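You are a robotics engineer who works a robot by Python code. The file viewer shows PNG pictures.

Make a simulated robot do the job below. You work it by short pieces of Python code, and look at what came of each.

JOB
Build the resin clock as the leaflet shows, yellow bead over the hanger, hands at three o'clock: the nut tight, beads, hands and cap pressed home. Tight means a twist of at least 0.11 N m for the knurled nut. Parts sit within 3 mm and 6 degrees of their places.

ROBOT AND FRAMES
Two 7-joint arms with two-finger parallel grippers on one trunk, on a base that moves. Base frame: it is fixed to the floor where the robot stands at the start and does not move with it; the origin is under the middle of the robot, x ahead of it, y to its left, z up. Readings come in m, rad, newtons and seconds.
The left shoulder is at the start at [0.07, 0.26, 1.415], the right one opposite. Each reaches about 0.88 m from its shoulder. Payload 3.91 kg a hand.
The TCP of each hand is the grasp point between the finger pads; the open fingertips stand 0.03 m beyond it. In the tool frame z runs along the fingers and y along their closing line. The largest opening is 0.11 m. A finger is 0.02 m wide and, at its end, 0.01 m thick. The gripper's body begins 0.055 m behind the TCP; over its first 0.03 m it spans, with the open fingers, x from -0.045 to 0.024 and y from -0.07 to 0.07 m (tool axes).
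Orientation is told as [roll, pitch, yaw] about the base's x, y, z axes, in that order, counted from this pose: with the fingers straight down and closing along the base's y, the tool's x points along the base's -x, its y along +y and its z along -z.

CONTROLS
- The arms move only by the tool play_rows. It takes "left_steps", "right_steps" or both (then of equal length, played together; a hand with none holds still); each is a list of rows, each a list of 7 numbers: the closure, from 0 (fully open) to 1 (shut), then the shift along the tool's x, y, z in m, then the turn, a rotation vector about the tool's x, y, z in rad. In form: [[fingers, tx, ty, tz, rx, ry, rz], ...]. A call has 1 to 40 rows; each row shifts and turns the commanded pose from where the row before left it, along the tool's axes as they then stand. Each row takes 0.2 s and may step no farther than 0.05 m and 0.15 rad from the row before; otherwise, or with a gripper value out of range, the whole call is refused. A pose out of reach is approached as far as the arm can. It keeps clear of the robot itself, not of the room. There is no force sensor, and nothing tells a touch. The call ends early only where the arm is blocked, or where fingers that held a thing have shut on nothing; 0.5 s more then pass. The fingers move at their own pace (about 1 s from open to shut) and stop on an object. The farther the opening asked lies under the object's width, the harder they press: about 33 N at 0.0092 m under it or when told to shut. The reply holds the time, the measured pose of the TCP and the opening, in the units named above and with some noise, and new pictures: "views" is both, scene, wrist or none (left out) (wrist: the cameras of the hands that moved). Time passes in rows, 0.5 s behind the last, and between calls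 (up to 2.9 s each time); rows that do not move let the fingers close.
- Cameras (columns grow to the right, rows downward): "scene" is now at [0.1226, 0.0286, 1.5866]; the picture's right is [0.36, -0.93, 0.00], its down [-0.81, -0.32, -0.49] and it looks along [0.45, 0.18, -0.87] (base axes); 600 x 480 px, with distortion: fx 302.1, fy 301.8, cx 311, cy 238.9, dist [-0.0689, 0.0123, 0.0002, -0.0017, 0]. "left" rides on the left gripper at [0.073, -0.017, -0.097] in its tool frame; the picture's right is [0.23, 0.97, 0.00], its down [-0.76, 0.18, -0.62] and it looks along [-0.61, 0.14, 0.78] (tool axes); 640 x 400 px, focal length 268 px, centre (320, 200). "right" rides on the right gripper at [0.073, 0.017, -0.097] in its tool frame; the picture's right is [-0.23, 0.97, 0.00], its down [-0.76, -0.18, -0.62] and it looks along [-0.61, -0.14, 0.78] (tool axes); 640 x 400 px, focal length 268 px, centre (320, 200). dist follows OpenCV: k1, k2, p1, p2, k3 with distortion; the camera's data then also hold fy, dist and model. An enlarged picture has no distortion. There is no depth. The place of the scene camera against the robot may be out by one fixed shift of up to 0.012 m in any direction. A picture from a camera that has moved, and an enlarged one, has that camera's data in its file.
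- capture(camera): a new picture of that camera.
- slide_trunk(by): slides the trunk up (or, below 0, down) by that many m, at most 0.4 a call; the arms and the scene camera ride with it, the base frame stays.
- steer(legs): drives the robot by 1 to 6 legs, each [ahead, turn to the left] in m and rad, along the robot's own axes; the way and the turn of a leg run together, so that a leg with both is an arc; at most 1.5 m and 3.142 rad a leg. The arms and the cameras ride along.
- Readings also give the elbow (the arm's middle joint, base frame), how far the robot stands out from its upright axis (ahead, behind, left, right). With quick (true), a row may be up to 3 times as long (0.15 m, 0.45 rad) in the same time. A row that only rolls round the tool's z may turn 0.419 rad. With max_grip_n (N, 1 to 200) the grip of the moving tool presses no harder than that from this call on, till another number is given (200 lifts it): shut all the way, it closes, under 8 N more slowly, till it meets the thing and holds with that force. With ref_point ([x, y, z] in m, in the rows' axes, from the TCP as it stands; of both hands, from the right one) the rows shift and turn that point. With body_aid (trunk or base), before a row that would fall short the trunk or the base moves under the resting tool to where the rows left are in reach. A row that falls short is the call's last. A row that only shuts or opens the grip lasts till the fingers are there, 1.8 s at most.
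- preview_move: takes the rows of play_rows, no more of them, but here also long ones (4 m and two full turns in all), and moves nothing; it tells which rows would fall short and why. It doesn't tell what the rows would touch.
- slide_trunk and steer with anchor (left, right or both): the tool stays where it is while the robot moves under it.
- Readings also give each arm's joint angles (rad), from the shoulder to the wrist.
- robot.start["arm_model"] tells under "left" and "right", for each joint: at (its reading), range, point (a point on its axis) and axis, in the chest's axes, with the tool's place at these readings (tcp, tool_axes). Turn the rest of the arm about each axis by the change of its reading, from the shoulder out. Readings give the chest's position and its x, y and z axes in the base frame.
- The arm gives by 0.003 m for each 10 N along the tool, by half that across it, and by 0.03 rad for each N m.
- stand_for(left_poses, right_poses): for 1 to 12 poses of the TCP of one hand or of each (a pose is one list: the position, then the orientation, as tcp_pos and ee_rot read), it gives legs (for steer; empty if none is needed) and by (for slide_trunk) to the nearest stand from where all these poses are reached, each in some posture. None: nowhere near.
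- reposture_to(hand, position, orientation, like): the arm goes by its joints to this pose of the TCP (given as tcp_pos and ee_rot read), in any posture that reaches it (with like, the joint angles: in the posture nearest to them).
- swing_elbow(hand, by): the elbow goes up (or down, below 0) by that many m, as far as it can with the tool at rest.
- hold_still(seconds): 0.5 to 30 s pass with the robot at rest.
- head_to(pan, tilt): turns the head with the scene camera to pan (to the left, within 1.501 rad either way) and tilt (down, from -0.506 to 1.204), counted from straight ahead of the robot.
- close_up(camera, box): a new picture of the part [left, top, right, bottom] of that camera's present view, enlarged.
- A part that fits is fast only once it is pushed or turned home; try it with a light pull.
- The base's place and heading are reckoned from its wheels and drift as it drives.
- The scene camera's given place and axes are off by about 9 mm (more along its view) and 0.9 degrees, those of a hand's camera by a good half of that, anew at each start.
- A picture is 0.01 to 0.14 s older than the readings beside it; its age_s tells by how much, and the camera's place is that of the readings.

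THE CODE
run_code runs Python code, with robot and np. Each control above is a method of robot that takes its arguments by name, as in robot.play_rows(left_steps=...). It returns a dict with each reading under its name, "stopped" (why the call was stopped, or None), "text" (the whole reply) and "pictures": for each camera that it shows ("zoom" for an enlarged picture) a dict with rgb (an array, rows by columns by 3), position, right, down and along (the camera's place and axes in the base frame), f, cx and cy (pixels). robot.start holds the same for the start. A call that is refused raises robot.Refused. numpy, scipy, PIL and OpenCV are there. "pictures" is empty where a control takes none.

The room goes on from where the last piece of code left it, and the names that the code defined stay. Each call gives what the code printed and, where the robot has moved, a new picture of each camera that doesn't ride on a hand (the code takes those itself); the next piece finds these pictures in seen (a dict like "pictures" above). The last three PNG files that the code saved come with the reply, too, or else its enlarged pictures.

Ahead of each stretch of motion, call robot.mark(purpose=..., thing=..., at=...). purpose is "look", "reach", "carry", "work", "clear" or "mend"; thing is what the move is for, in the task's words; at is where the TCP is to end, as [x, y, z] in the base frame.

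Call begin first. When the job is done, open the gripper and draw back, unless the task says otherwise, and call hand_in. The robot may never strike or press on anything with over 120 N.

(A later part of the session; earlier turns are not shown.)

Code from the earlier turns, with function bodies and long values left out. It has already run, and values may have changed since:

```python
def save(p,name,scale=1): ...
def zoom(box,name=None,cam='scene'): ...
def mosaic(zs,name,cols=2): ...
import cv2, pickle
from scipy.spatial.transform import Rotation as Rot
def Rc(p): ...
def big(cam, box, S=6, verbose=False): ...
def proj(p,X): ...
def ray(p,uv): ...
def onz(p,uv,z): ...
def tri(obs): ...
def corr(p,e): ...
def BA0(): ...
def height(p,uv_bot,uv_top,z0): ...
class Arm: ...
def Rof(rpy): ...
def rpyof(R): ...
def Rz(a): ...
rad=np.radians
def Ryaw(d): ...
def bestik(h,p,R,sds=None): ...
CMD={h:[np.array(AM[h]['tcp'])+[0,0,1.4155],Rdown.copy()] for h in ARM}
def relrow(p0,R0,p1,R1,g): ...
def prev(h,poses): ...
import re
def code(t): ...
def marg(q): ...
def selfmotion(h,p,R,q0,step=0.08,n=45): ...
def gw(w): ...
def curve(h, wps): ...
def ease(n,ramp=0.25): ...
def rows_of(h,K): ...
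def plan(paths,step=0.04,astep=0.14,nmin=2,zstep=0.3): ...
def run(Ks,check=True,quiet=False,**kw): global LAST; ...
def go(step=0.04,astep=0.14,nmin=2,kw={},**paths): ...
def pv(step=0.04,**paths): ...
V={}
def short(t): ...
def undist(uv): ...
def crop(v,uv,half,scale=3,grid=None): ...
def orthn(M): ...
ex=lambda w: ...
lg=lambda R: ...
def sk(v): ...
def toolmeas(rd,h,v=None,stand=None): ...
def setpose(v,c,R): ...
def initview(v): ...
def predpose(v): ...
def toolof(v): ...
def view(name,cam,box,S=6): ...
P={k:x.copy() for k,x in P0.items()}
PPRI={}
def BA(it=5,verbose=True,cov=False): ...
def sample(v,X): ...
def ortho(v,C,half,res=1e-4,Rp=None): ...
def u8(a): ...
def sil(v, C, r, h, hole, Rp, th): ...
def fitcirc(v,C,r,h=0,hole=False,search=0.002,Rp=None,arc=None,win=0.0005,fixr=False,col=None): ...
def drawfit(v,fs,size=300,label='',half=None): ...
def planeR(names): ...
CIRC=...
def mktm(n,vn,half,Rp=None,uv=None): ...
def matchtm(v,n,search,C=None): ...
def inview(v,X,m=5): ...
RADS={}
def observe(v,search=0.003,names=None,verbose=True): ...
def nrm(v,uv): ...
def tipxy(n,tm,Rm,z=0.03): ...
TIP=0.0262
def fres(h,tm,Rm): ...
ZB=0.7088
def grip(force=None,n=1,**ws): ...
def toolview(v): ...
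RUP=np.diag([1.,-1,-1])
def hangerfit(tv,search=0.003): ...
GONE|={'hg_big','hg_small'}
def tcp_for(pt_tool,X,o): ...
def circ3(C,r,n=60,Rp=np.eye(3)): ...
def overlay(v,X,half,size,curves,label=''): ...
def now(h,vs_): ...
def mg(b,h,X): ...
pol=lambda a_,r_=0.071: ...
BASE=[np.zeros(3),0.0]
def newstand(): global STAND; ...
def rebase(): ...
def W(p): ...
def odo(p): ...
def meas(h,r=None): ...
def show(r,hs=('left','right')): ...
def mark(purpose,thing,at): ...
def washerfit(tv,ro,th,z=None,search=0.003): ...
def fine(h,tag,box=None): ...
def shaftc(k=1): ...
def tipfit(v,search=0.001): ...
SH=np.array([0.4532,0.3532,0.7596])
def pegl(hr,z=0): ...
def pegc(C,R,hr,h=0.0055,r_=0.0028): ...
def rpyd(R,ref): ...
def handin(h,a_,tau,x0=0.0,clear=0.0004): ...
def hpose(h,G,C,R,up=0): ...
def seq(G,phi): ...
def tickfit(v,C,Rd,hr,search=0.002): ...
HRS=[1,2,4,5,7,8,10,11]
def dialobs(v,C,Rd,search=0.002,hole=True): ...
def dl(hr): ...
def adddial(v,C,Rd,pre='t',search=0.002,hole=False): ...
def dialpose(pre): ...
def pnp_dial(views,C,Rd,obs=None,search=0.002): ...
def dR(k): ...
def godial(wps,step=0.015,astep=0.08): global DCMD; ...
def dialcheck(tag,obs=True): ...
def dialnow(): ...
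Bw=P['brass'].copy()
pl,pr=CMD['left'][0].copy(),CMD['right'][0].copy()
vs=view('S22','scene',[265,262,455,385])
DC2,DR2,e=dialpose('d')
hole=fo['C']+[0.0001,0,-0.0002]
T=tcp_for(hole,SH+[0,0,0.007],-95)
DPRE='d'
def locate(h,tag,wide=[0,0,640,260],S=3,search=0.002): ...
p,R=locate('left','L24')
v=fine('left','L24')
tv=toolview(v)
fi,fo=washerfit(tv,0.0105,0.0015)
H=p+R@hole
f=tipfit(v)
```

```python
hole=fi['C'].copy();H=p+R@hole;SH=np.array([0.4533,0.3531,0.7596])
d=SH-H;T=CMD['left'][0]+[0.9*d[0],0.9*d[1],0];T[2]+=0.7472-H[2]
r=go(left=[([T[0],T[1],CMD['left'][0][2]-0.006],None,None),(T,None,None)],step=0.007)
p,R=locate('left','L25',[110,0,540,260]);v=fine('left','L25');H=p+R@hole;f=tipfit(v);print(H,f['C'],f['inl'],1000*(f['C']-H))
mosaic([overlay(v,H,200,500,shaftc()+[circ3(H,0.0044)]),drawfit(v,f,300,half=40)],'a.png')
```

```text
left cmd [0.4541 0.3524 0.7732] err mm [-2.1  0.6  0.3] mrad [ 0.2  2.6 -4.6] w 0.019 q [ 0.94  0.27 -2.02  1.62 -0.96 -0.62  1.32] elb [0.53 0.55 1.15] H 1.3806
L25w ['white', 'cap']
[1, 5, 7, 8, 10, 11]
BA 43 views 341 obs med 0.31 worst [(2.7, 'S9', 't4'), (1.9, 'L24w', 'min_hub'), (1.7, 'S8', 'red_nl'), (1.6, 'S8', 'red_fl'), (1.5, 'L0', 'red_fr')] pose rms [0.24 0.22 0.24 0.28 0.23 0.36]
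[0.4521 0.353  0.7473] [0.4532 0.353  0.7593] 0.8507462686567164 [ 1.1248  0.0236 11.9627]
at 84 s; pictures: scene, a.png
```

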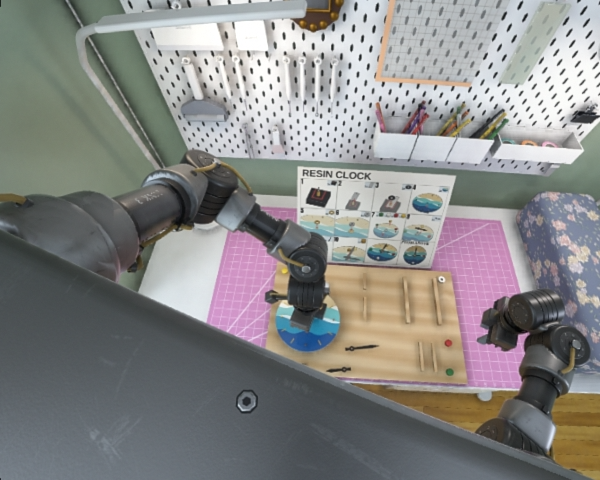

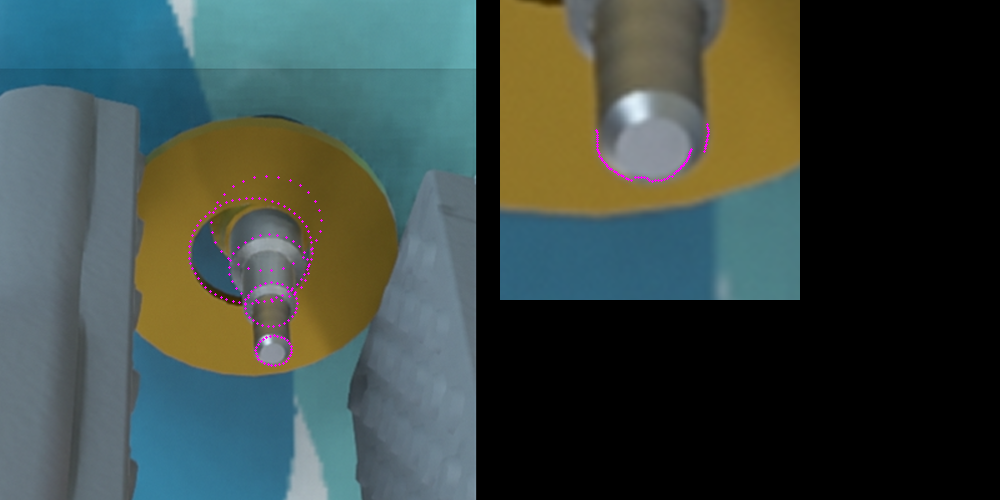

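```python
d=f['C']-H
r=go(left=[(CMD['left'][0]+[d[0],d[1],-0.0012],None,None)],step=0.003)
p,R=locate('left','L26',[110,0,540,260]);v=fine('left','L26');H=p+R@hole;f=tipfit(v);d=f['C']-H;print(H,f['C'],f['inl'],1000*d)
if np.hypot(d[0],d[1])<0.0007:
    T=CMD['left'][0]+[d[0],d[1],0]
    r=go(left=[(T-[0,0,0.0012],None,None),(T+[0,0,0.7375-H[2]],None,None)],step=0.003)
    p,R=locate('left','L27',[110,0,540,260]);v=fine('left','L27',[255,125,361,235]);H=p+R@hole;print(H)
mosaic([overlay(v,H,220,500,shaftc()+[circ3(H,0.0104)])],'a.png',1)
```

```text
left cmd [0.4553 0.3524 0.772 ] err mm [-1.8  0.9 -0.3] mrad [ 0.5  3.1 -4.7] w 0.019 q [ 0.94  0.27 -2.02  1.61 -0.96 -0.62  1.31] elb [0.53 0.55 1.15] H 1.3806
L26w ['white', 'cap']
[1, 5, 7, 8, 10, 11]
BA 44 views 349 obs med 0.3 worst [(2.7, 'S9', 't4'), (1.9, 'L24w', 'min_hub'), (1.7, 'S8', 'red_nl'), (1.6, 'S8', 'red_fl'), (1.5, 'L0', 'red_fr')] pose rms [0.24 0.22 0.24 0.28 0.23 0.37]
[0.4534 0.353  0.7457] [0.4532 0.353  0.7593] 0.8507462686567164 [-0.1914 -0.038  13.6061]
left cmd [0.4551 0.3523 0.7638] err mm [-0.9  0.6 -0.4] mrad [-0.1  2.5 -5.4] w 0.019 q [ 0.93  0.26 -2.02  1.58 -0.93 -0.62  1.28] elb [0.53 0.55 1.15] H 1.3806
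L27w ['white', 'cap']
[1, 5, 7, 8, 10, 11]
BA 45 views 357 obs med 0.3 worst [(2.7, 'S9', 't4'), (2.0, 'L24w', 'min_hub'), (1.7, 'S8', 'red_nl'), (1.6, 'S8', 'red_fl'), (1.5, 'L0', 'red_fr')] pose rms [0.24 0.22 0.26 0.28 0.24 0.38]
[0.4538 0.3533 0.7372]
at 86 s; pictures: scene, a.png
```

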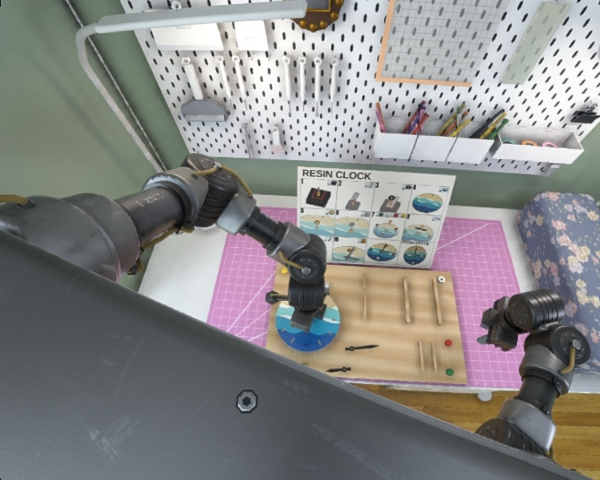

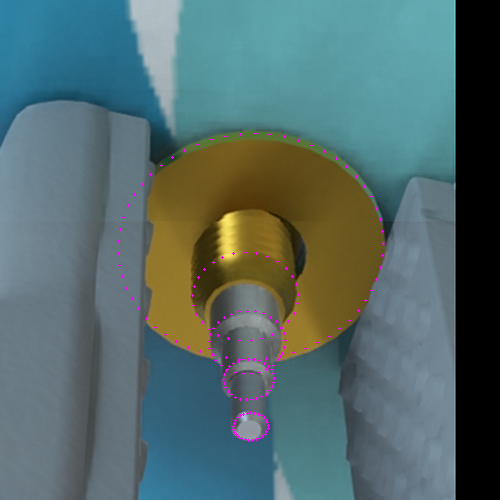

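```python
mark('clear','brass washer',[0.62,0.34,0.805])
r=grip(left=0.03)
p=CMD['left'][0].copy()
r=go(left=[(p+[0,0,0.034],None,None),([0.50,0.35,0.81],-92,None),([0.62,0.34,0.805],-83,None)])
# nut
for vn,uv in (('S22',(1082,108)),('R0',(688,1409)),('R9',(312,340)),('L1',(286,1263))):
    f=fitcirc(V[vn],onz(V[vn],uv,0.7165),0.0044,0,True,0.001);V[vn]['obs']['nut']=(f['uv'],0.7);print(vn,f['C'],f['r'],f['inl'])
BA();print('nut',P['nut'])
mosaic([u8(ortho(V[vn],P['nut'],0.025,1.25e-4)) for vn in ('S22','R0','R9')],'a.png',3)
def rotw(wps,dh): return [(BASE[0]+Rz(rad(-dh))@(np.array(p)-BASE[0]),y-dh,w) for p,y,w in wps]
at=lambda X,z:np.array([X[0],X[1],z])
def pp(A,ya,B,yb): return [(at(A,0.79),ya,0.03),(at(A,0.736),ya,None),(at(A,0.80),ya,None),(at(B,0.80),yb,None),(at(B,0.762),yb,None),(at(B,0.80),yb,None)]
for hd in (13,16,19):
    dh=hd-BASE[1];print(hd)
    for nm,w in (('nut',pp(P['nut'],101,SH,240)),('green',pp(P['green'],101,pol(101),101)),('red',pp(P['red'],101,pol(-79),101)),('white',pp(P['white'],101,pol(191),101)),('hour',pp(P['hour_hub'],110,SH,101))):
        print(' ',nm,short(pv(right=rotw(w,dh)))[:130])
    for nm,w in (('yellow',pp(P['yellow'],-80,pol(11),-80)),('cap',pp(P['cap'],-80,SH,-80))):
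        print(' ',nm,short(pv(left=rotw(w,dh)))[:130])
```

```text
left cmd [0.4551 0.3523 0.7638] err mm [-1.1  0.9 -0.9] mrad [ 0.4  3.5 -4.8] w 0.03 q [ 0.93  0.26 -2.02  1.58 -0.93 -0.61  1.28] elb [0.53 0.55 1.15] H 1.3806
left cmd [0.62  0.34  0.805] err mm [ 0.9 -2.   0.4] mrad [ 2.1  4.2 -3.9] w 0.03 q [ 1.08  0.19 -1.88  1.16 -1.02 -0.28  1.2 ] elb [0.56 0.52 1.19] H 1.3806
S22 [ 0.6725 -0.0065  0.7165] 0.004093203294585083 1.0
R0 [ 0.672  -0.007   0.7165] 0.004150798254151636 1.0
R9 [ 0.6722 -0.0068  0.7165] 0.0041632592224587085 1.0
L1 [ 0.6717 -0.0058  0.7165] 0.004107259560140202 1.0
BA 45 views 361 obs med 0.3 worst [(2.6, 'S9', 't4'), (2.0, 'L24w', 'min_hub'), (1.7, 'S8', 'red_nl'), (1.6, 'S8', 'red_fl'), (1.5, 'L0', 'red_fr')] pose rms [0.24 0.22 0.26 0.28 0.24 0.37]
nut [ 0.6731 -0.0069  0.7155]
13
  nut every row is in reach
  green right hand would fall short: row 14.. (row 14: the arm would meet the robot's body; short by 0.012 m and 0.0 rad; another posture 
  red every row is in reach
  white every row is in reach
  hour every row is in reach
  yellow every row is in reach
  cap every row is in reach
16
  nut every row is in reach
  green right hand would fall short: row 14.. (row 14: the arm would meet the robot's body; short by 0.018 m and 0.0 rad; another posture 
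  red every row is in reach
  white every row is in reach
  hour every row is in reach
  yellow every row is in reach
  cap every row is in reach
19
  nut every row is in reach
  green right hand would fall short: row 13.. (row 13: the arm would meet the robot's body; short by 0.009 m and 0.0 rad; another posture 
  red every row is in reach
  white every row is in reach
  hour every row is in reach
  yellow every row is in reach
  cap every row is in reach
at 89 s; pictures: scene, a.png
```

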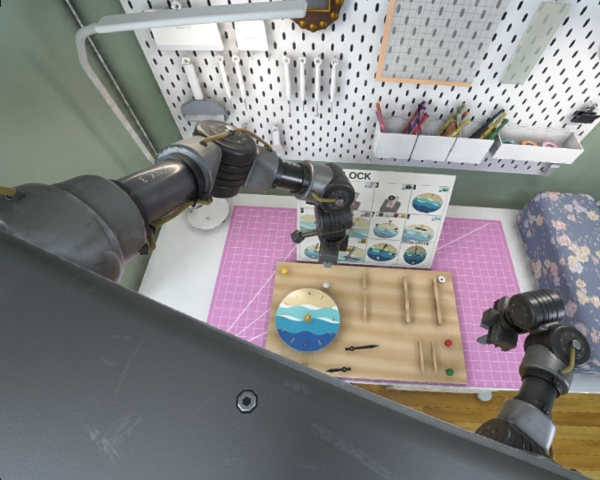

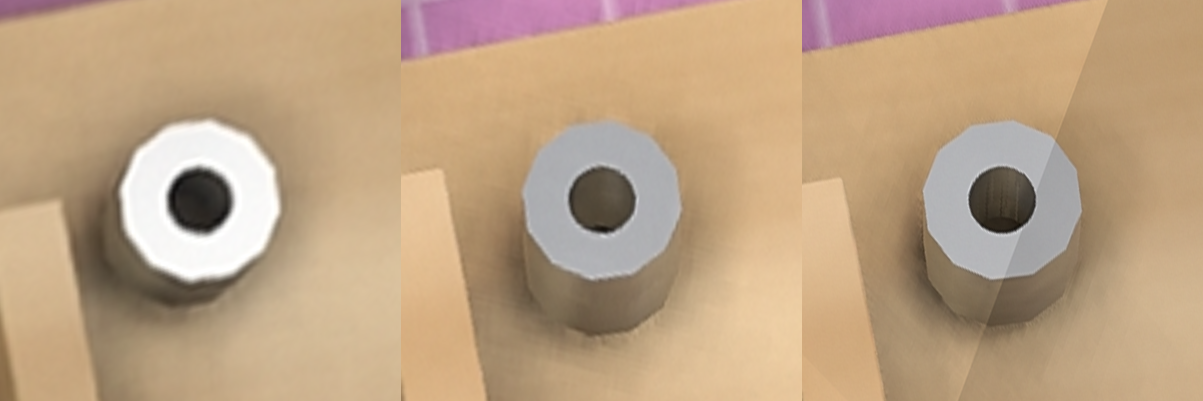

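```python
for hd in (18,20,22,24):
    dh=hd-BASE[1];print(hd)
    for nm,w in (('green101',pp(P['green'],101,pol(101),101)),('green150',pp(P['green'],150,pol(101),150)),('green-20',pp(P['green'],-10,pol(101),-10)),('nut+green',pp(P['nut'],98,SH,240)+pp(P['green'],101,pol(101),101))):
        print(' ',nm,short(pv(right=rotw(w,dh)))[:130])
    for nm,w in (('yellow',pp(P['yellow'],-80,pol(11),-80)),('cap',pp(P['cap'],-80,SH,-80))):
        print(' ',nm,short(pv(left=rotw(w,dh)))[:130])
```

```text
18
  green101 right hand would fall short: row 13.. (row 13: the arm would meet the robot's body; short by 0.007 m and 0.0 rad; another posture 
  green150 right hand would fall short: row 11.. (row 11: the arm would meet the robot's body; short by 0.012 m and 0.035 rad; another postur
  green-20 right hand would fall short: row 16.. (row 16: the arm would meet the robot's body; short by 0.014 m and 0.0 rad; another posture 
  nut+green right hand would fall short: row 24.. (row 24: the arm would meet the robot's body; short by 0.045 m and 0.279 rad; another postur
  yellow every row is in reach
  cap every row is in reach
20
  green101 right hand would fall short: row 13.. (row 13: the arm would meet the robot's body; short by 0.008 m and 0.0 rad; another posture 
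  green150 right hand would fall short: row 11.. (row 11: the arm would meet the robot's body; short by 0.019 m and 0.052 rad; another postur
  green-20 right hand would fall short: row 16.. (row 16: the arm would meet the robot's body; short by 0.011 m and 0.017 rad; another postur
  nut+green right hand would fall short: row 24.. (row 24: the arm would meet the robot's body; short by 0.069 m and 0.419 rad; another postur
  yellow every row is in reach
  cap every row is in reach
22
  green101 right hand would fall short: row 13.. (row 13: the arm would meet the robot's body; short by 0.02 m and 0.0 rad; another posture o
  green150 right hand would fall short: row 11.. (row 11: the arm would meet the robot's body; short by 0.02 m and 0.052 rad; another posture
  green-20 right hand would fall short: row 15.. (row 15: the arm would meet the robot's body; short by 0.003 m and 0.017 rad; another postur
  nut+green right hand would fall short: row 24.. (row 24: the arm would meet the robot's body; short by 0.066 m and 0.384 rad; another postur
  yellow every row is in reach
  cap every row is in reach
24
  green101 right hand would fall short: row 12.. (row 12: the arm would meet the robot's body; short by 0.017 m and 0.0 rad; another posture 
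  green150 right hand would fall short: row 11.. (row 11: the arm would meet the robot's body; short by 0.043 m and 0.105 rad; another postur
  green-20 right hand would fall short: row 15.. (row 15: the arm would meet the robot's body; short by 0.006 m and 0.035 rad; another postur
  nut+green right hand would fall short: row 23.. (row 23: the arm would meet the robot's body; short by 0.022 m and 0.122 rad; another postur
  yellow left hand would fall short: row 11.. (row 11: the arm would meet the robot's body; short by 0.012 m and 0.0 rad; another posture o
  cap every row is in reach
at 89 s; pictures: scene
```

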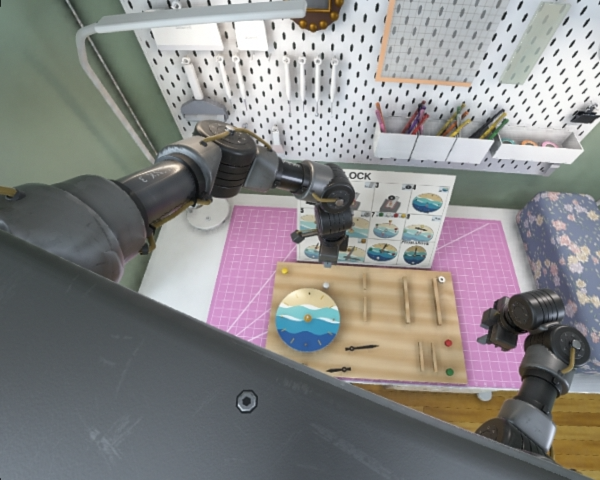

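```python
def pvw(h,w):
    Ks=plan({h:w});K=Ks[h];n=len(K);idx=np.unique(np.linspace(0,n-1,min(n,40)).astype(int));t=robot.preview_move(**{h+'_steps':rows_of(h,K[idx])})['text']
    m=re.search(r'\(row (\d+): ([^;]*)',t)
    return ('ok',None) if not m else (m.group(2),K[idx[int(m.group(1))-1]])
for hd in (15,18,21):
    dh=hd-BASE[1];print(hd)
    for via in (None,[0.50,0.08,0.79],[0.56,0.12,0.79]):
      for ya,yb in ((101,101),(101,0),(0,0)):
        w=pp(P['green'],ya,pol(101),yb)
        if via: w.insert(3,(np.array(via),(ya+yb)/2,None))
        t,k=pvw('right',rotw(w,dh));print(' ',via,ya,yb,t,None if k is None else np.round(BASE[0]+Rz(rad(dh))@(k[:3]-BASE[0]),3))
```

```text
15
  None 101 101 the arm would meet the robot's body [ 0.413 -0.044  0.771]
  None 101 0 the arm would meet the robot's body [ 0.413 -0.044  0.768]
  None 0 0 the arm would meet the robot's body [ 0.413 -0.044  0.768]
  [0.5, 0.08, 0.79] 101 101 the arm would meet the robot's body [ 0.413 -0.044  0.774]
  [0.5, 0.08, 0.79] 101 0 the arm would meet the robot's body [ 0.413 -0.044  0.775]
  [0.5, 0.08, 0.79] 0 0 the arm would meet the robot's body [ 0.413 -0.044  0.777]
  [0.56, 0.12, 0.79] 101 101 the arm would meet the robot's body [ 0.413 -0.044  0.773]
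  [0.56, 0.12, 0.79] 101 0 the arm would meet the robot's body [ 0.413 -0.044  0.763]
  [0.56, 0.12, 0.79] 0 0 the arm would meet the robot's body [ 0.413 -0.044  0.751]
18
  None 101 101 the arm would meet the robot's body [ 0.415 -0.043  0.792]
  None 101 0 the arm would meet the robot's body [ 0.413 -0.044  0.79 ]
  None 0 0 the arm would meet the robot's body [ 0.413 -0.044  0.782]
  [0.5, 0.08, 0.79] 101 101 the arm would meet the robot's body [ 0.413 -0.044  0.787]
  [0.5, 0.08, 0.79] 101 0 the arm would meet the robot's body [ 0.414 -0.044  0.791]
  [0.5, 0.08, 0.79] 0 0 the arm would meet the robot's body [ 0.413 -0.044  0.77 ]
  [0.56, 0.12, 0.79] 101 101 the arm would meet the robot's body [ 0.413 -0.044  0.79 ]
  [0.56, 0.12, 0.79] 101 0 the arm would meet the robot's body [ 0.413 -0.044  0.791]
  [0.56, 0.12, 0.79] 0 0 the arm would meet the robot's body [ 0.413 -0.044  0.768]
21
  None 101 101 the arm would meet the robot's body [ 0.419 -0.04   0.793]
  None 101 0 the arm would meet the robot's body [ 0.414 -0.044  0.791]
  None 0 0 the arm would meet the robot's body [ 0.413 -0.044  0.778]
  [0.5, 0.08, 0.79] 101 101 the arm would meet the robot's body [ 0.417 -0.041  0.793]
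  [0.5, 0.08, 0.79] 101 0 the arm would meet the robot's body [ 0.417 -0.041  0.793]
  [0.5, 0.08, 0.79] 0 0 the arm would meet the robot's body [ 0.413 -0.044  0.784]
  [0.56, 0.12, 0.79] 101 101 the arm would meet the robot's body [ 0.419 -0.039  0.793]
  [0.56, 0.12, 0.79] 101 0 the arm would meet the robot's body [ 0.423 -0.037  0.794]
  [0.56, 0.12, 0.79] 0 0 the arm would meet the robot's body [ 0.413 -0.044  0.783]
at 89 s; pictures: scene
```

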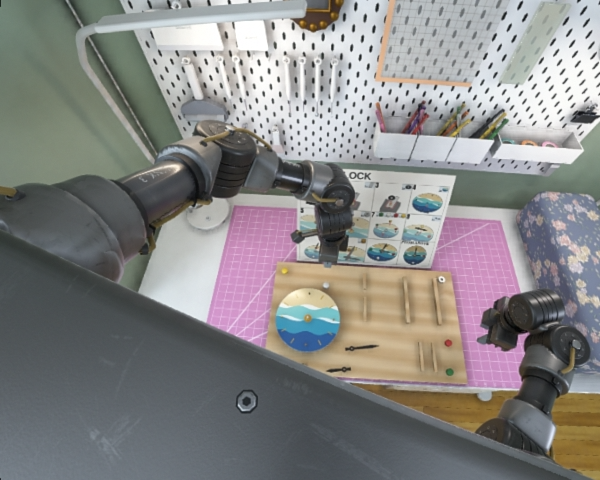

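```python
for hd in (15,18,21):
    dh=hd-BASE[1];print(hd)
    for dz in (0,0.02,0.04):
      for ya,yb in ((101,101),):
        A,B=P['green'],pol(101)
        w=pp(P['nut'],98,SH,240)+[(at(SH,0.80),100,None),(np.array([0.48,0.06,0.775]),ya,None),(at(A,0.755),ya,0.03),(at(A,0.736),ya,None),(at(A,0.752),ya,None),(np.array([0.48,0.06,0.772]),ya,None),(at(B,0.80),yb,None),(at(B,0.762),yb,None),(at(B,0.80),yb,None)]
        w=[(p-[0,0,dz],y,g) for p,y,g in w]
        t,k=pvw('right',rotw(w,dh));print(' ',dz,ya,yb,t,None if k is None else np.round(BASE[0]+Rz(rad(dh))@(k[:3]-BASE[0]),3))
        w=[(p-[0,0,dz],y,g) for p,y,g in pp(P['yellow'],-80,pol(11),-80)];print('   yellow',pvw('left',rotw(w,dh))[0])
```

```text
15
Traceback (most recent call last):
  File "code63", line 8, in <module>
    t,k=pvw('right',rotw(w,dh));print(' ',dz,ya,yb,t,None if k is None else np.round(BASE[0]+Rz(rad(dh))@(k[:3]-BASE[0]),3))
        ~~~^^^^^^^^^^^^^^^^^^^^
  File "code62", line 2, in pvw
    Ks=plan({h:w});K=Ks[h];n=len(K);idx=np.unique(np.linspace(0,n-1,min(n,40)).astype(int));t=robot.preview_move(**{h+'_steps':rows_of(h,K[idx])})['text']
                     ~~^^^
TypeError: 'NoneType' object is not subscriptable
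at 89 s; pictures: none, as the robot has not moved
```

```python
def pvw(h,w):
    c=curve(h,w);K=np.array([c(s) for s in np.linspace(0,1,41)[1:]]);t=robot.preview_move(**{h+'_steps':rows_of(h,K)})['text']
    m=re.search(r'\(row (\d+): ([^;]*)',t)
    return ('ok',None) if not m else (m.group(2),K[int(m.group(1))-1])
for hd in (15,18,21):
    dh=hd-BASE[1];print(hd)
    for dz in (0,0.02,0.04):
        ya=yb=101;A,B=P['green'],pol(101)
        w=pp(P['nut'],98,SH,240)+[(at(SH,0.80),100,None),(np.array([0.48,0.06,0.775]),ya,None),(at(A,0.755),ya,0.03),(at(A,0.736),ya,None),(at(A,0.752),ya,None),(np.array([0.48,0.06,0.772]),ya,None),(at(B,0.80),yb,None),(at(B,0.762),yb,None),(at(B,0.80),yb,None)]
        w=[(p-[0,0,dz],y,g) for p,y,g in w]
        t,k=pvw('right',rotw(w,dh));print(' ',dz,ya,yb,t,None if k is None else np.round(BASE[0]+Rz(rad(dh))@(k[:3]-BASE[0]),3))
        w=[(p-[0,0,dz],y,g) for p,y,g in pp(P['yellow'],-80,pol(11),-80)];print('   yellow',pvw('left',rotw(w,dh))[0])
```

```text
15
  0 101 101 the arm would meet the robot's body [0.442 0.41  0.799]
   yellow ok
  0.02 101 101 ok None
   yellow ok
  0.04 101 101 ok None
   yellow ok
18
  0 101 101 the arm would meet the robot's body [0.44  0.423 0.795]
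   yellow ok
  0.02 101 101 ok None
   yellow ok
  0.04 101 101 ok None
   yellow the arm would meet the robot's body
21
  0 101 101 the arm would meet the robot's body [ 0.444 -0.003  0.768]
   yellow ok
  0.02 101 101 ok None
   yellow the arm would meet the robot's body
  0.04 101 101 ok None
   yellow the arm would meet the robot's body
at 89 s; pictures: scene
```

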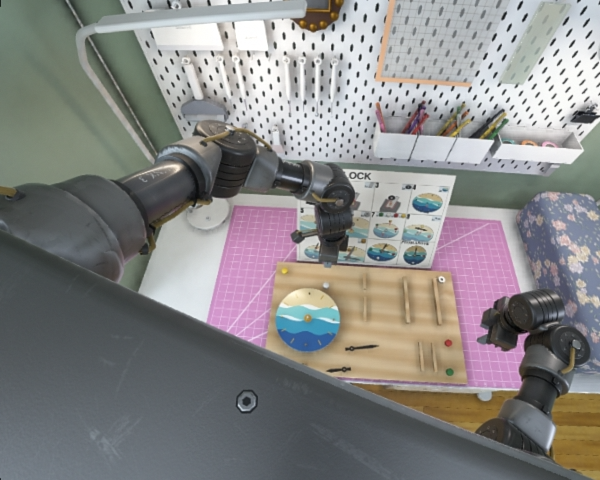

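```python
N=P['nut'].copy()
mark('reach','knurled nut',[N[0],N[1],0.7355])
r=robot.slide_trunk(by=0.02)
for h in CMD: CMD[h][0][2]+=0.02
r=robot.steer(legs=[[0,rad(16-BASE[1])]]);LAST=r;print(r['text'])
newstand()
vs=view('S28','scene',[290,270,490,440])
save(vs,'a.png',0.8)
for n in ('min_hub','white','red'):
    f=fitcirc(vs,P[n],*CIRC[n],search=0.015);print(n,f['C']-P[n],f['r'],f['inl'])
```

```text
time_s: 91.9
left_tcp_pos: [0.5661, 0.5197, 0.8258]
left_ee_rot: [-0.004, 0.001, -1.071]
left_width: 0.03
left_joint angles: [1.096, 0.19, -1.899, 1.164, -1.009, -0.267, 1.211]
left_elbow: [0.4341, 0.6634, 1.2183]
right_tcp_pos: [0.6315, 0.0756, 0.8196]
right_ee_rot: [0.002, 0.003, 1.744]
right_width: 0.032
right_joint angles: [0.15, 0.017, 0.37, 1.454, -0.948, -1.62, -0.899]
right_elbow: [0.3498, 0.0411, 1.0299]
trunk travel left (down, up): [-0.91, 0.03]
robot x, y, heading: [0.1287, 0.265, 0.265]
stands out: [0.571, 0.284, 0.383, 0.417]
chest position: [0.1243, 0.268, 1.4004]
chest axes: [[0.9652, 0.2614, -0.0001], [-0.2614, 0.9652, 0.0004], [0.0002, -0.0004, 1.0]]
head pan, tilt: [0.372, 1.063]
min_hub [-0.0003 -0.0028  0.    ] 0.006982260680836044 0.7222222222222222
white [ 0.0024 -0.004   0.    ] 0.008045991186131958 0.6333333333333333
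red [-0.0022 -0.0033  0.    ] 0.008972844288089546 0.8888888888888888
at 92 s; pictures: scene, a.png
```

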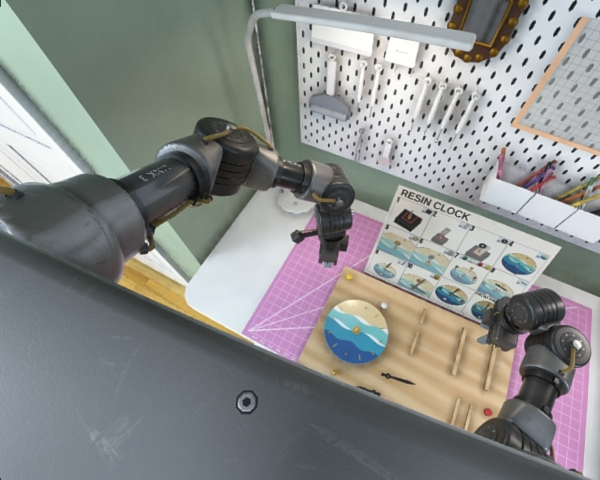

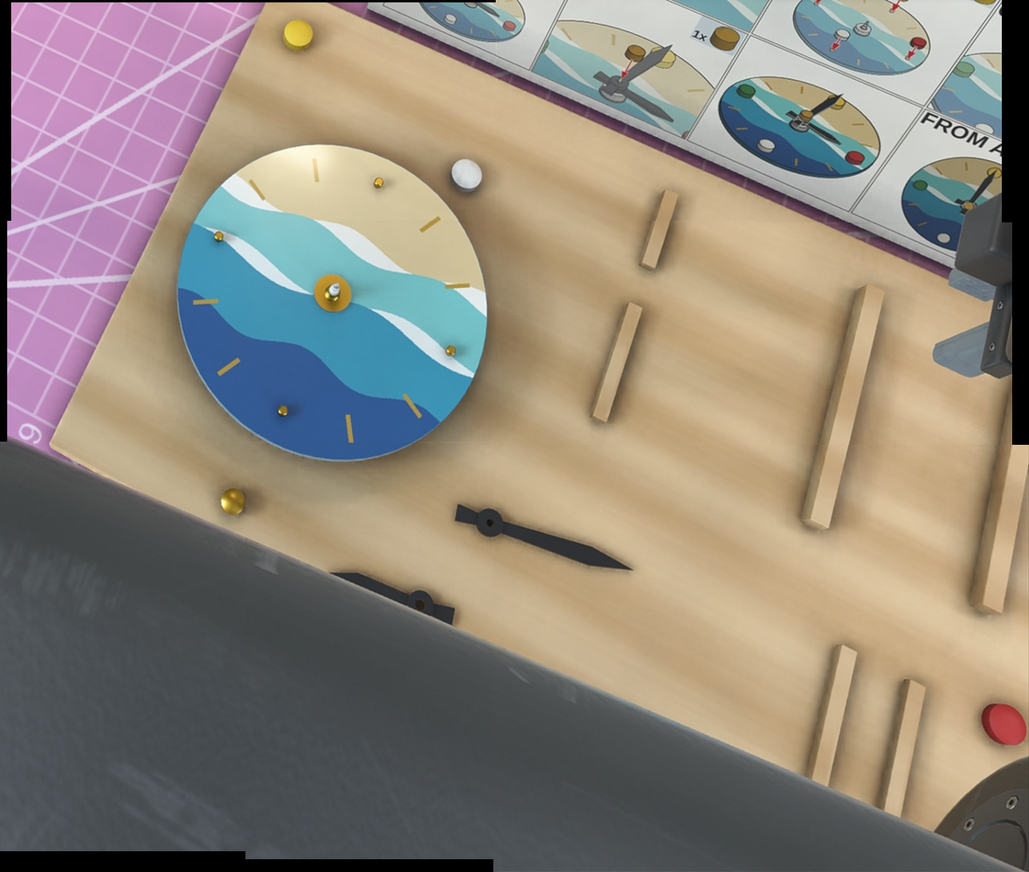

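```python
observe(vs,0.007,names=['min_hub','red','yellow','cap']);BA()
DPRE='e'
observe(vs,0.002);print(adddial(vs,DC2,DR2,DPRE))
vl=view('L28w','left',[0,100,320,300],S=4);observe(vl,0.003);print(adddial(vl,DC2,DR2,DPRE,0.003))
BA();rebase();show(LAST)
N=P['nut'].copy()
r=go(right=[(N+[-0.004,0.008,0.065],98,0.032),(at(N,0.755),98,0.032)],step=0.03)
CIRC['nut']=(0.00415,0,True)
v=view('R29','right',[250,70,400,210]);observe(v,0.004,names=['nut']);BA()
p,R=now('right',['R29']);print(1000*(p-CMD['right'][0]),P['nut'],RADS['nut'])
mosaic([cv2.resize(v['rgb'],None,fx=0.6,fy=0.6),u8(ortho(v,P['nut'],0.0125,0.5e-4,Rz(rad(8))))],'a.png');save(vl,'b.png',0.5)
```

```text
S28 ['min_hub', 'red', 'cap']
BA 46 views 364 obs med 0.3 worst [(2.6, 'S9', 't4'), (2.0, 'L24w', 'min_hub'), (1.7, 'S8', 'red_nl'), (1.6, 'S8', 'red_fl'), (1.5, 'L0', 'red_fr')] pose rms [0.24 0.22 0.26 0.28 0.24 0.37]
S28 ['min_hub', 'yellow', 'red', 'cap']
[1, 2, 8, 10, 11]
L28w ['min_hub', 'white']
[1, 2, 4, 5, 7, 10, 11]
BA 47 views 379 obs med 0.28 worst [(2.6, 'S9', 't4'), (2.0, 'L24w', 'min_hub'), (1.7, 'S8', 'red_nl'), (1.6, 'S8', 'red_fl'), (1.5, 'L0', 'red_fr')] pose rms [0.24 0.22 0.27 0.28 0.25 0.38]
base [array([0.118 , 0.2682, 0.    ]), np.float64(15.985605418033028)]
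left cmd [0.5526 0.5284 0.825 ] err mm [ 1.8 -2.5  1.4] mrad [-0.4  4.1 -7.7] w 0.03 q [ 1.1   0.19 -1.9   1.16 -1.01 -0.27  1.21] elb [0.43 0.66 1.22] H 1.4004
right cmd [0.6273 0.0823 0.82  ] err mm [-0.8  0.2  0.1] mrad [-2.2  0.6 -3.6] w 0.032 q [ 0.15  0.02  0.37  1.45 -0.95 -1.62 -0.9 ] elb [0.35 0.04 1.03] H 1.4004
right cmd [ 0.6731 -0.0069  0.755 ] err mm [-0.9 -2.4  1. ] mrad [ 1.7 -0.2 -2.4] w 0.032 q [ 0.24  0.29  0.21  1.02 -0.74 -1.24 -1.  ] elb [ 0.4  -0.04  1.06] H 1.4004
R29 ['nut']
BA 48 views 380 obs med 0.29 worst [(2.6, 'S9', 't4'), (2.0, 'L24w', 'min_hub'), (1.7, 'S8', 'red_nl'), (1.6, 'S8', 'red_fl'), (1.5, 'L0', 'red_fr')] pose rms [0.24 0.22 0.27 0.28 0.25 0.37]
[-0.9901 -2.4814  0.9093] [ 0.673  -0.0069  0.7155] {'R29': np.float64(8.41)}
at 94 s; pictures: scene, a.png, b.png
```

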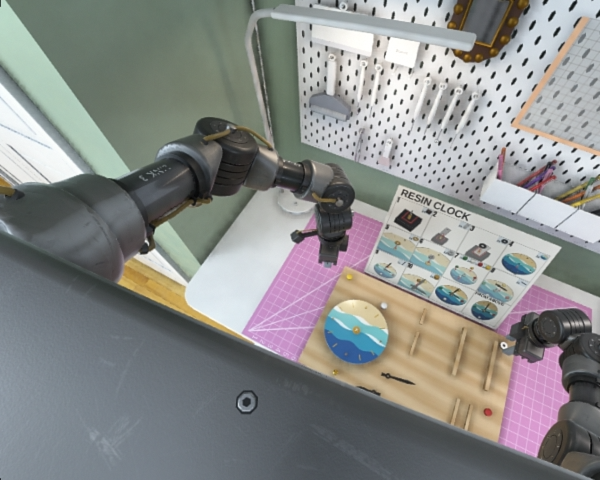

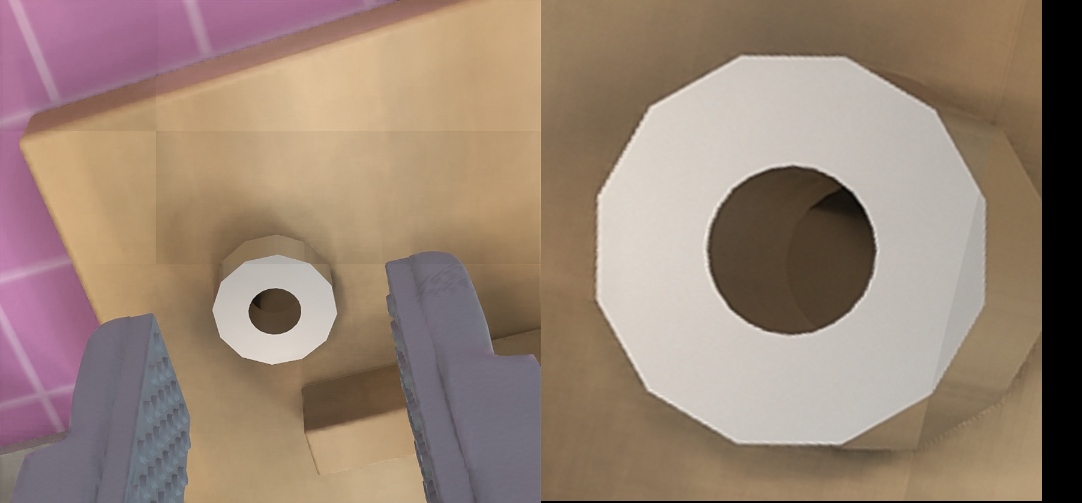

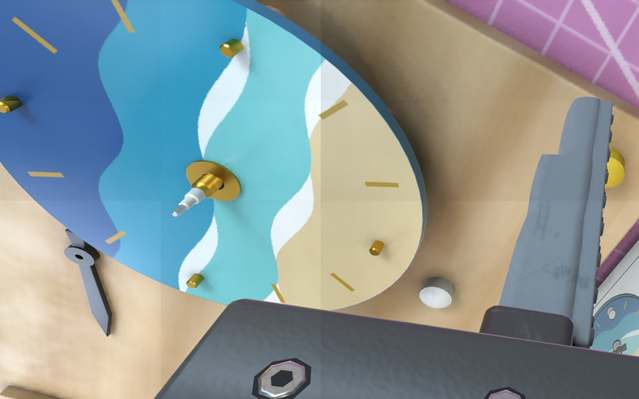

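```python
e=p-CMD['right'][0];N=P['nut'].copy()
T=at(N,0.7085+0.0012+TIP)-e*[0.8,0.8,1]
r=go(right=[([T[0],T[1],0.747],97.4,None),(T,97.4,None)],step=0.008)
r=grip(15,right=0.0)
v=fine('right','R30');tv=toolview(v)
pm,Rm=meas('right');zt=(Rm.T@(N-pm))[2];print('nut top in tool z',zt)
def nutfit(tv,z,ang=0,search=0.003):
    f=fitcirc(tv,[0,0,z],0.0042,0,True,search,RUP);print('hole',1000*f['C'],round(2000*f['r'],3),round(f['inl'],2));return f
f=nutfit(tv,zt);mosaic([drawfit(tv,f,500,half=170),u8(ortho(tv,f['C'],0.0125,0.5e-4,RUP))],'a.png')
```

```text
right cmd [ 0.6738 -0.0049  0.735 ] err mm [-0.9 -0.8 -0. ] mrad [1.9 1.2 0.2] w 0.032 q [ 0.27  0.3   0.13  0.92 -0.65 -1.15 -1.02] elb [ 0.41 -0.04  1.06] H 1.4004
right cmd [ 0.6738 -0.0049  0.735 ] err mm [-0.3 -1.3 -0.1] mrad [ 0.2 -0.1 -1.4] w 0.0193 q [ 0.27  0.3   0.13  0.92 -0.65 -1.15 -1.02] elb [ 0.41 -0.04  1.06] H 1.4004
nut top in tool z 0.01942180712129035
hole [ 0.2435  0.0475 19.4218] 8.387 0.99
at 96 s; pictures: scene, a.png
```

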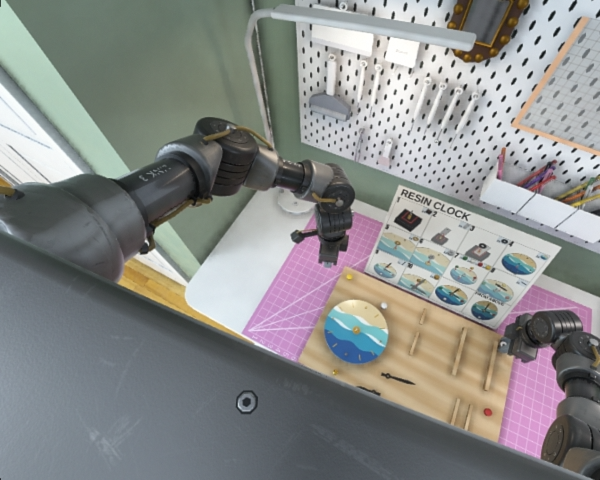

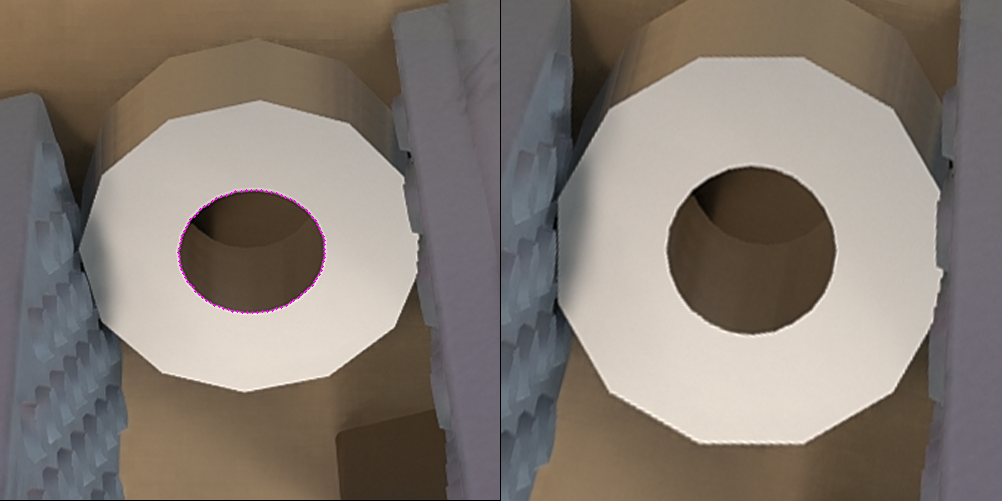

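```python
GONE.add('nut');ntop=f['C'].copy();NH=0.007
DC2,DR2,e=dialpose(DPRE);print(DC2,Rot.from_matrix(DR2).as_euler('xyz',degrees=True),e)
vl=fine('left','L28',[50,160,156,226]);f=tipfit(vl,0.002);print('tip',f['C'],f['inl'])
f2=fitcirc(V['S28'],SH,0.0011,0,False,0.001,win=0.0003);print(f2['C'],tri([(vl,f['uv']),(V['S28'],f2['uv'])]))
p=CMD['right'][0].copy()
for y0 in (200,225,250):
    w=[(p+[0,0,0.02],None,None),([0.60,0.08,0.80],125,None),(at(SH,0.81),y0,None),(at(SH,0.79),y0,None),(at(SH,0.77),y0,None),(at(SH,0.765),-45,None)]
    print(y0,pvw('right',w))
mosaic([overlay(vl,SH-[0,0,0.012],110,600,shaftc()+[circ3(at(SH,0.7378),0.0104)])],'a.png',1)
```

```text
[0.4538 0.3541 0.7363] [-0.1582  0.6102 10.6784] 0.0014751774097462311
tip [0.4533 0.3525 0.7593] 0.7761194029850746
[0.4523 0.3532 0.7596] (array([0.4528, 0.353 , 0.7594]), [np.float64(0.0005405978616314035), np.float64(0.0005405978616315296)])
200 ('ok', None)
225 ('ok', None)
250 ('ok', None)
at 96 s; pictures: scene, a.png
```

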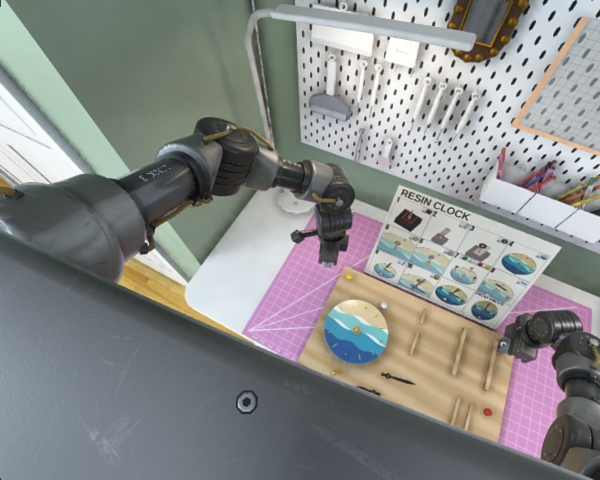

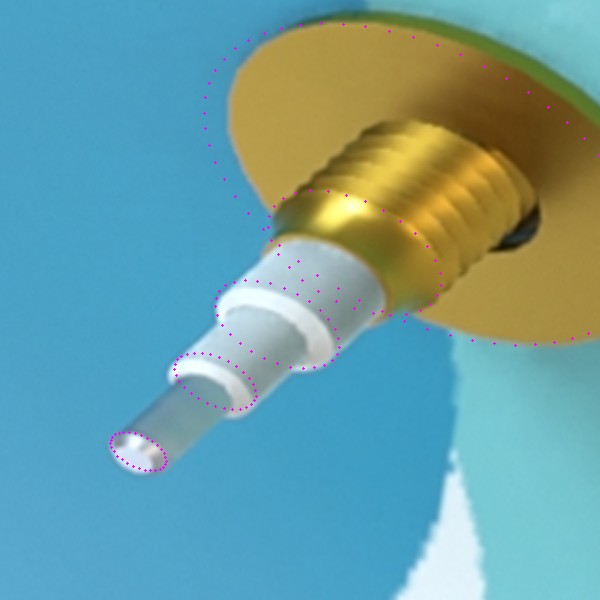

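```python
for hr in HRS:
    n='e'+str(hr);X=np.array([0.4536,0.3534,0.7366])+Rz(rad(10.7))@dl(hr);PPRI[n]=(X,np.array([0.002,0.002,0.0007]));P.setdefault(n,X)
BA();DC2,DR2,e=dialpose(DPRE);print(DC2,Rot.from_matrix(DR2).as_euler('xyz',degrees=True),e)
SH=np.array([0.4531,0.3530,0.7596])
nbot=ntop+[0,0,NH];T=tcp_for(nbot,SH+[0,0,0.006],245)
mark('carry','knurled nut',at(T,0.766))
r=go(right=[(p+[0,0,0.02],None,None),([0.615,0.07,0.797],125,None),(T+[0.004,-0.005,0.016],243,None),(T,245,None)],astep=0.148)
p,R=locate('right','R31');v=fine('right','R31');tv=toolview(v);f=nutfit(tv,ntop[2]);H=p+R@nbot;print(H,1000*(SH-H))
vl=view('L31','left',[30,150,180,270]);setpose(vl,V['L28w']['position'],Rc(V['L28w']))
def nutc(p,R): return [circ3(p+R@ntop,0.0099,60),circ3(p+R@nbot,0.0099,60)]
mosaic([overlay(v,H,280,600,shaftc()+nutc(p,R)),overlay(vl,H-[0,0,0.01],200,600,shaftc()+nutc(p,R))],'a.png')
```

```text
BA 48 views 380 obs med 0.28 worst [(2.6, 'S9', 't4'), (2.0, 'L24w', 'min_hub'), (1.7, 'S8', 'red_nl'), (1.6, 'S8', 'red_fl'), (1.5, 'L0', 'red_fr')] pose rms [0.24 0.21 0.28 0.28 0.25 0.38]
[0.4536 0.3536 0.7363] [ 0.043   0.2007 10.8453] 0.00055978666121137
right cmd [0.453  0.3528 0.792 ] err mm [-0.8  0.3  0.3] mrad [-5.5  1.3 -3.2] w 0.0191 q [ 0.24 -0.04 -0.7   1.3  -1.13 -1.43 -2.17] elb [0.36 0.1  1.04] H 1.3989
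R31w ['white', 'cap']
[1, 2, 7, 8]
BA 49 views 386 obs med 0.28 worst [(2.6, 'S9', 't4'), (2.1, 'L24w', 'min_hub'), (1.7, 'S8', 'red_nl'), (1.6, 'S8', 'red_fl'), (1.5, 'L0', 'red_fr')] pose rms [0.24 0.21 0.28 0.28 0.26 0.37]
hole [ 0.231   0.0278 19.4218] 8.433 0.97
[0.452  0.3536 0.7668] [ 1.1231 -0.6323 -7.2081]
at 105 s; pictures: scene, a.png
```

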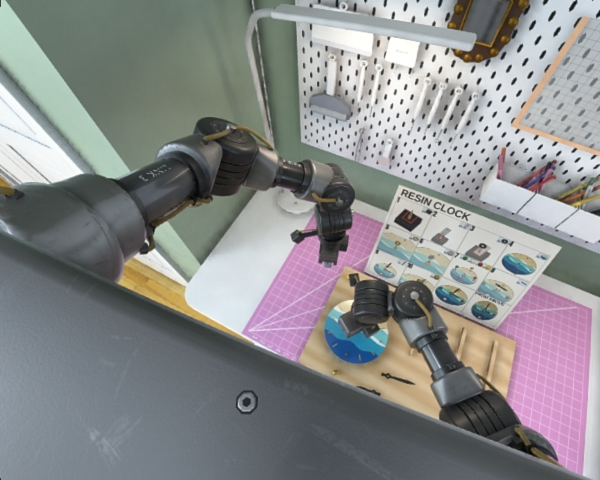

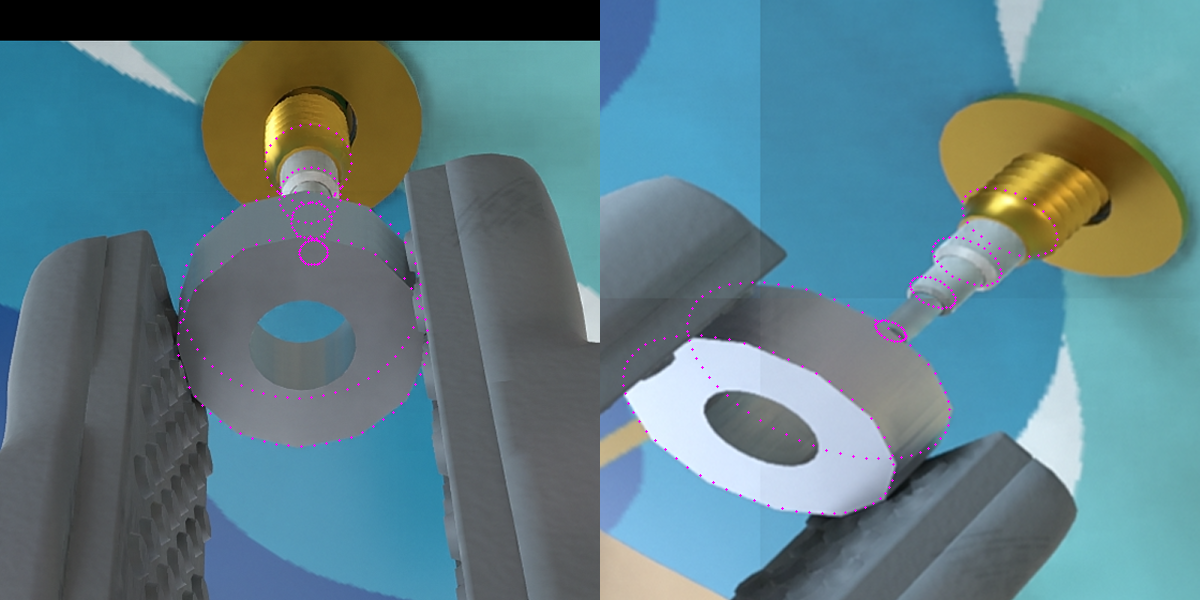

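```python
d=SH-H;T=CMD['right'][0]+[d[0],d[1],0];T[2]+=0.7462-H[2]
r=go(right=[([T[0],T[1],CMD['right'][0][2]-0.006],None,None),(T,None,None)],step=0.007)
def sideview(tag):
    vl=view('L'+tag,'left',[40,160,146,226]);setpose(vl,V['L28w']['position'],Rc(V['L28w']));return vl
p,R=locate('right','R32',[60,0,600,260]);v=fine('right','R32');H=p+R@nbot;f=tipfit(v);print(H,f['C'],f['inl'],1000*(f['C']-H))
vl=sideview('32')
mosaic([overlay(v,H,220,500,shaftc()+nutc(p,R)),overlay(vl,H,140,500,shaftc()+nutc(p,R))],'a.png')
```

```text
right cmd [0.4541 0.3522 0.7714] err mm [-0.   0.1  0.1] mrad [-5.   2.1 -2.7] w 0.0191 q [ 0.29  0.   -0.83  1.23 -1.   -1.32 -2.2 ] elb [0.38 0.09 1.04] H 1.3991
R32w ['white', 'cap']
[1, 2, 7, 8]
BA 50 views 392 obs med 0.28 worst [(2.6, 'S9', 't4'), (2.1, 'L24w', 'min_hub'), (1.7, 'S8', 'red_nl'), (1.6, 'S8', 'red_fl'), (1.5, 'S1', 'post_l')] pose rms [0.23 0.21 0.28 0.28 0.27 0.37]
[0.4544 0.352  0.7458] [0.453  0.3528 0.7593] 0.835820895522388 [-1.3771  0.7603 13.4615]
at 106 s; pictures: scene, a.png
```

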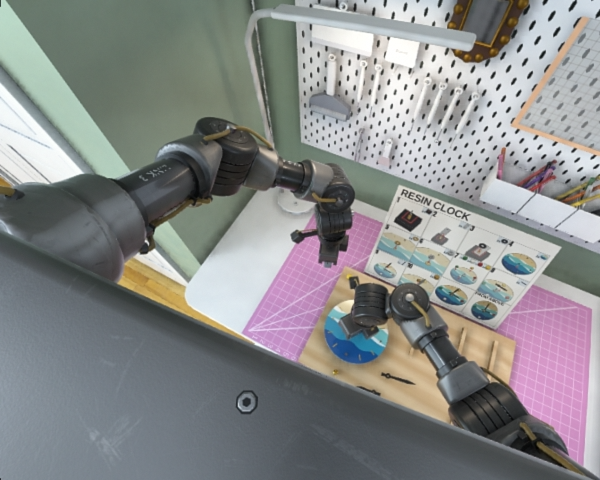

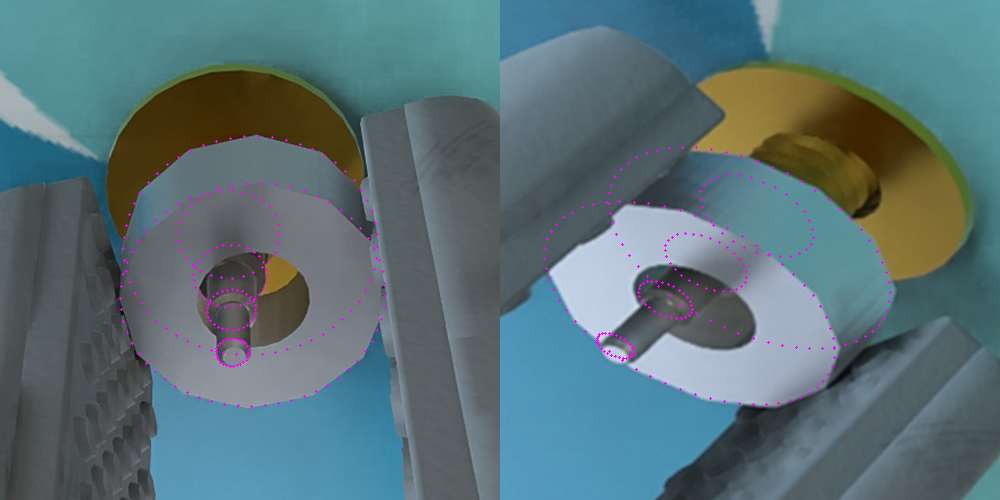

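```python
d=(f['C']+SH)/2-H;T=CMD['right'][0]+[d[0],d[1],0]
r=go(right=[(T-[0,0,0.0007],None,None),(T-[0,0,0.0043],None,None)],step=0.0015)
p,R=locate('right','R33',[60,0,600,260]);v=fine('right','R33');H=p+R@nbot;f=tipfit(v);print(H,f['C'],f['inl'],1000*(f['C']-H),'tcp err',1000*(p-CMD['right'][0]));nutfit(toolview(v),ntop[2],search=0.001)
vl=sideview('33')
mosaic([overlay(v,H,220,500,shaftc()+nutc(p,R)),overlay(vl,H,140,500,shaftc()+nutc(p,R))],'a.png')
```

```text
right cmd [0.4527 0.353  0.7671] err mm [-1.1  0.2 -0.2] mrad [-4.4 -1.2 -2.5] w 0.0191 q [ 0.3   0.   -0.86  1.22 -0.98 -1.3  -2.2 ] elb [0.38 0.09 1.04] H 1.3989
R33w ['white', 'cap']
[1, 2, 7, 8]
BA 51 views 398 obs med 0.29 worst [(8.6, 'R33w', 'white'), (2.6, 'S9', 't4'), (2.4, 'R33w', 'cap'), (2.0, 'L24w', 'min_hub'), (1.7, 'S8', 'red_nl')] pose rms [0.3  0.21 0.28 0.3  0.27 0.38]
[0.4533 0.3532 0.741 ] [0.453  0.3527 0.7593] 0.835820895522388 [-0.2808 -0.456  18.2771] tcp err [0.3623 0.0411 0.3316]
hole [ 0.0833  0.0635 19.4218] 8.391 0.72
at 107 s; pictures: scene, a.png
```

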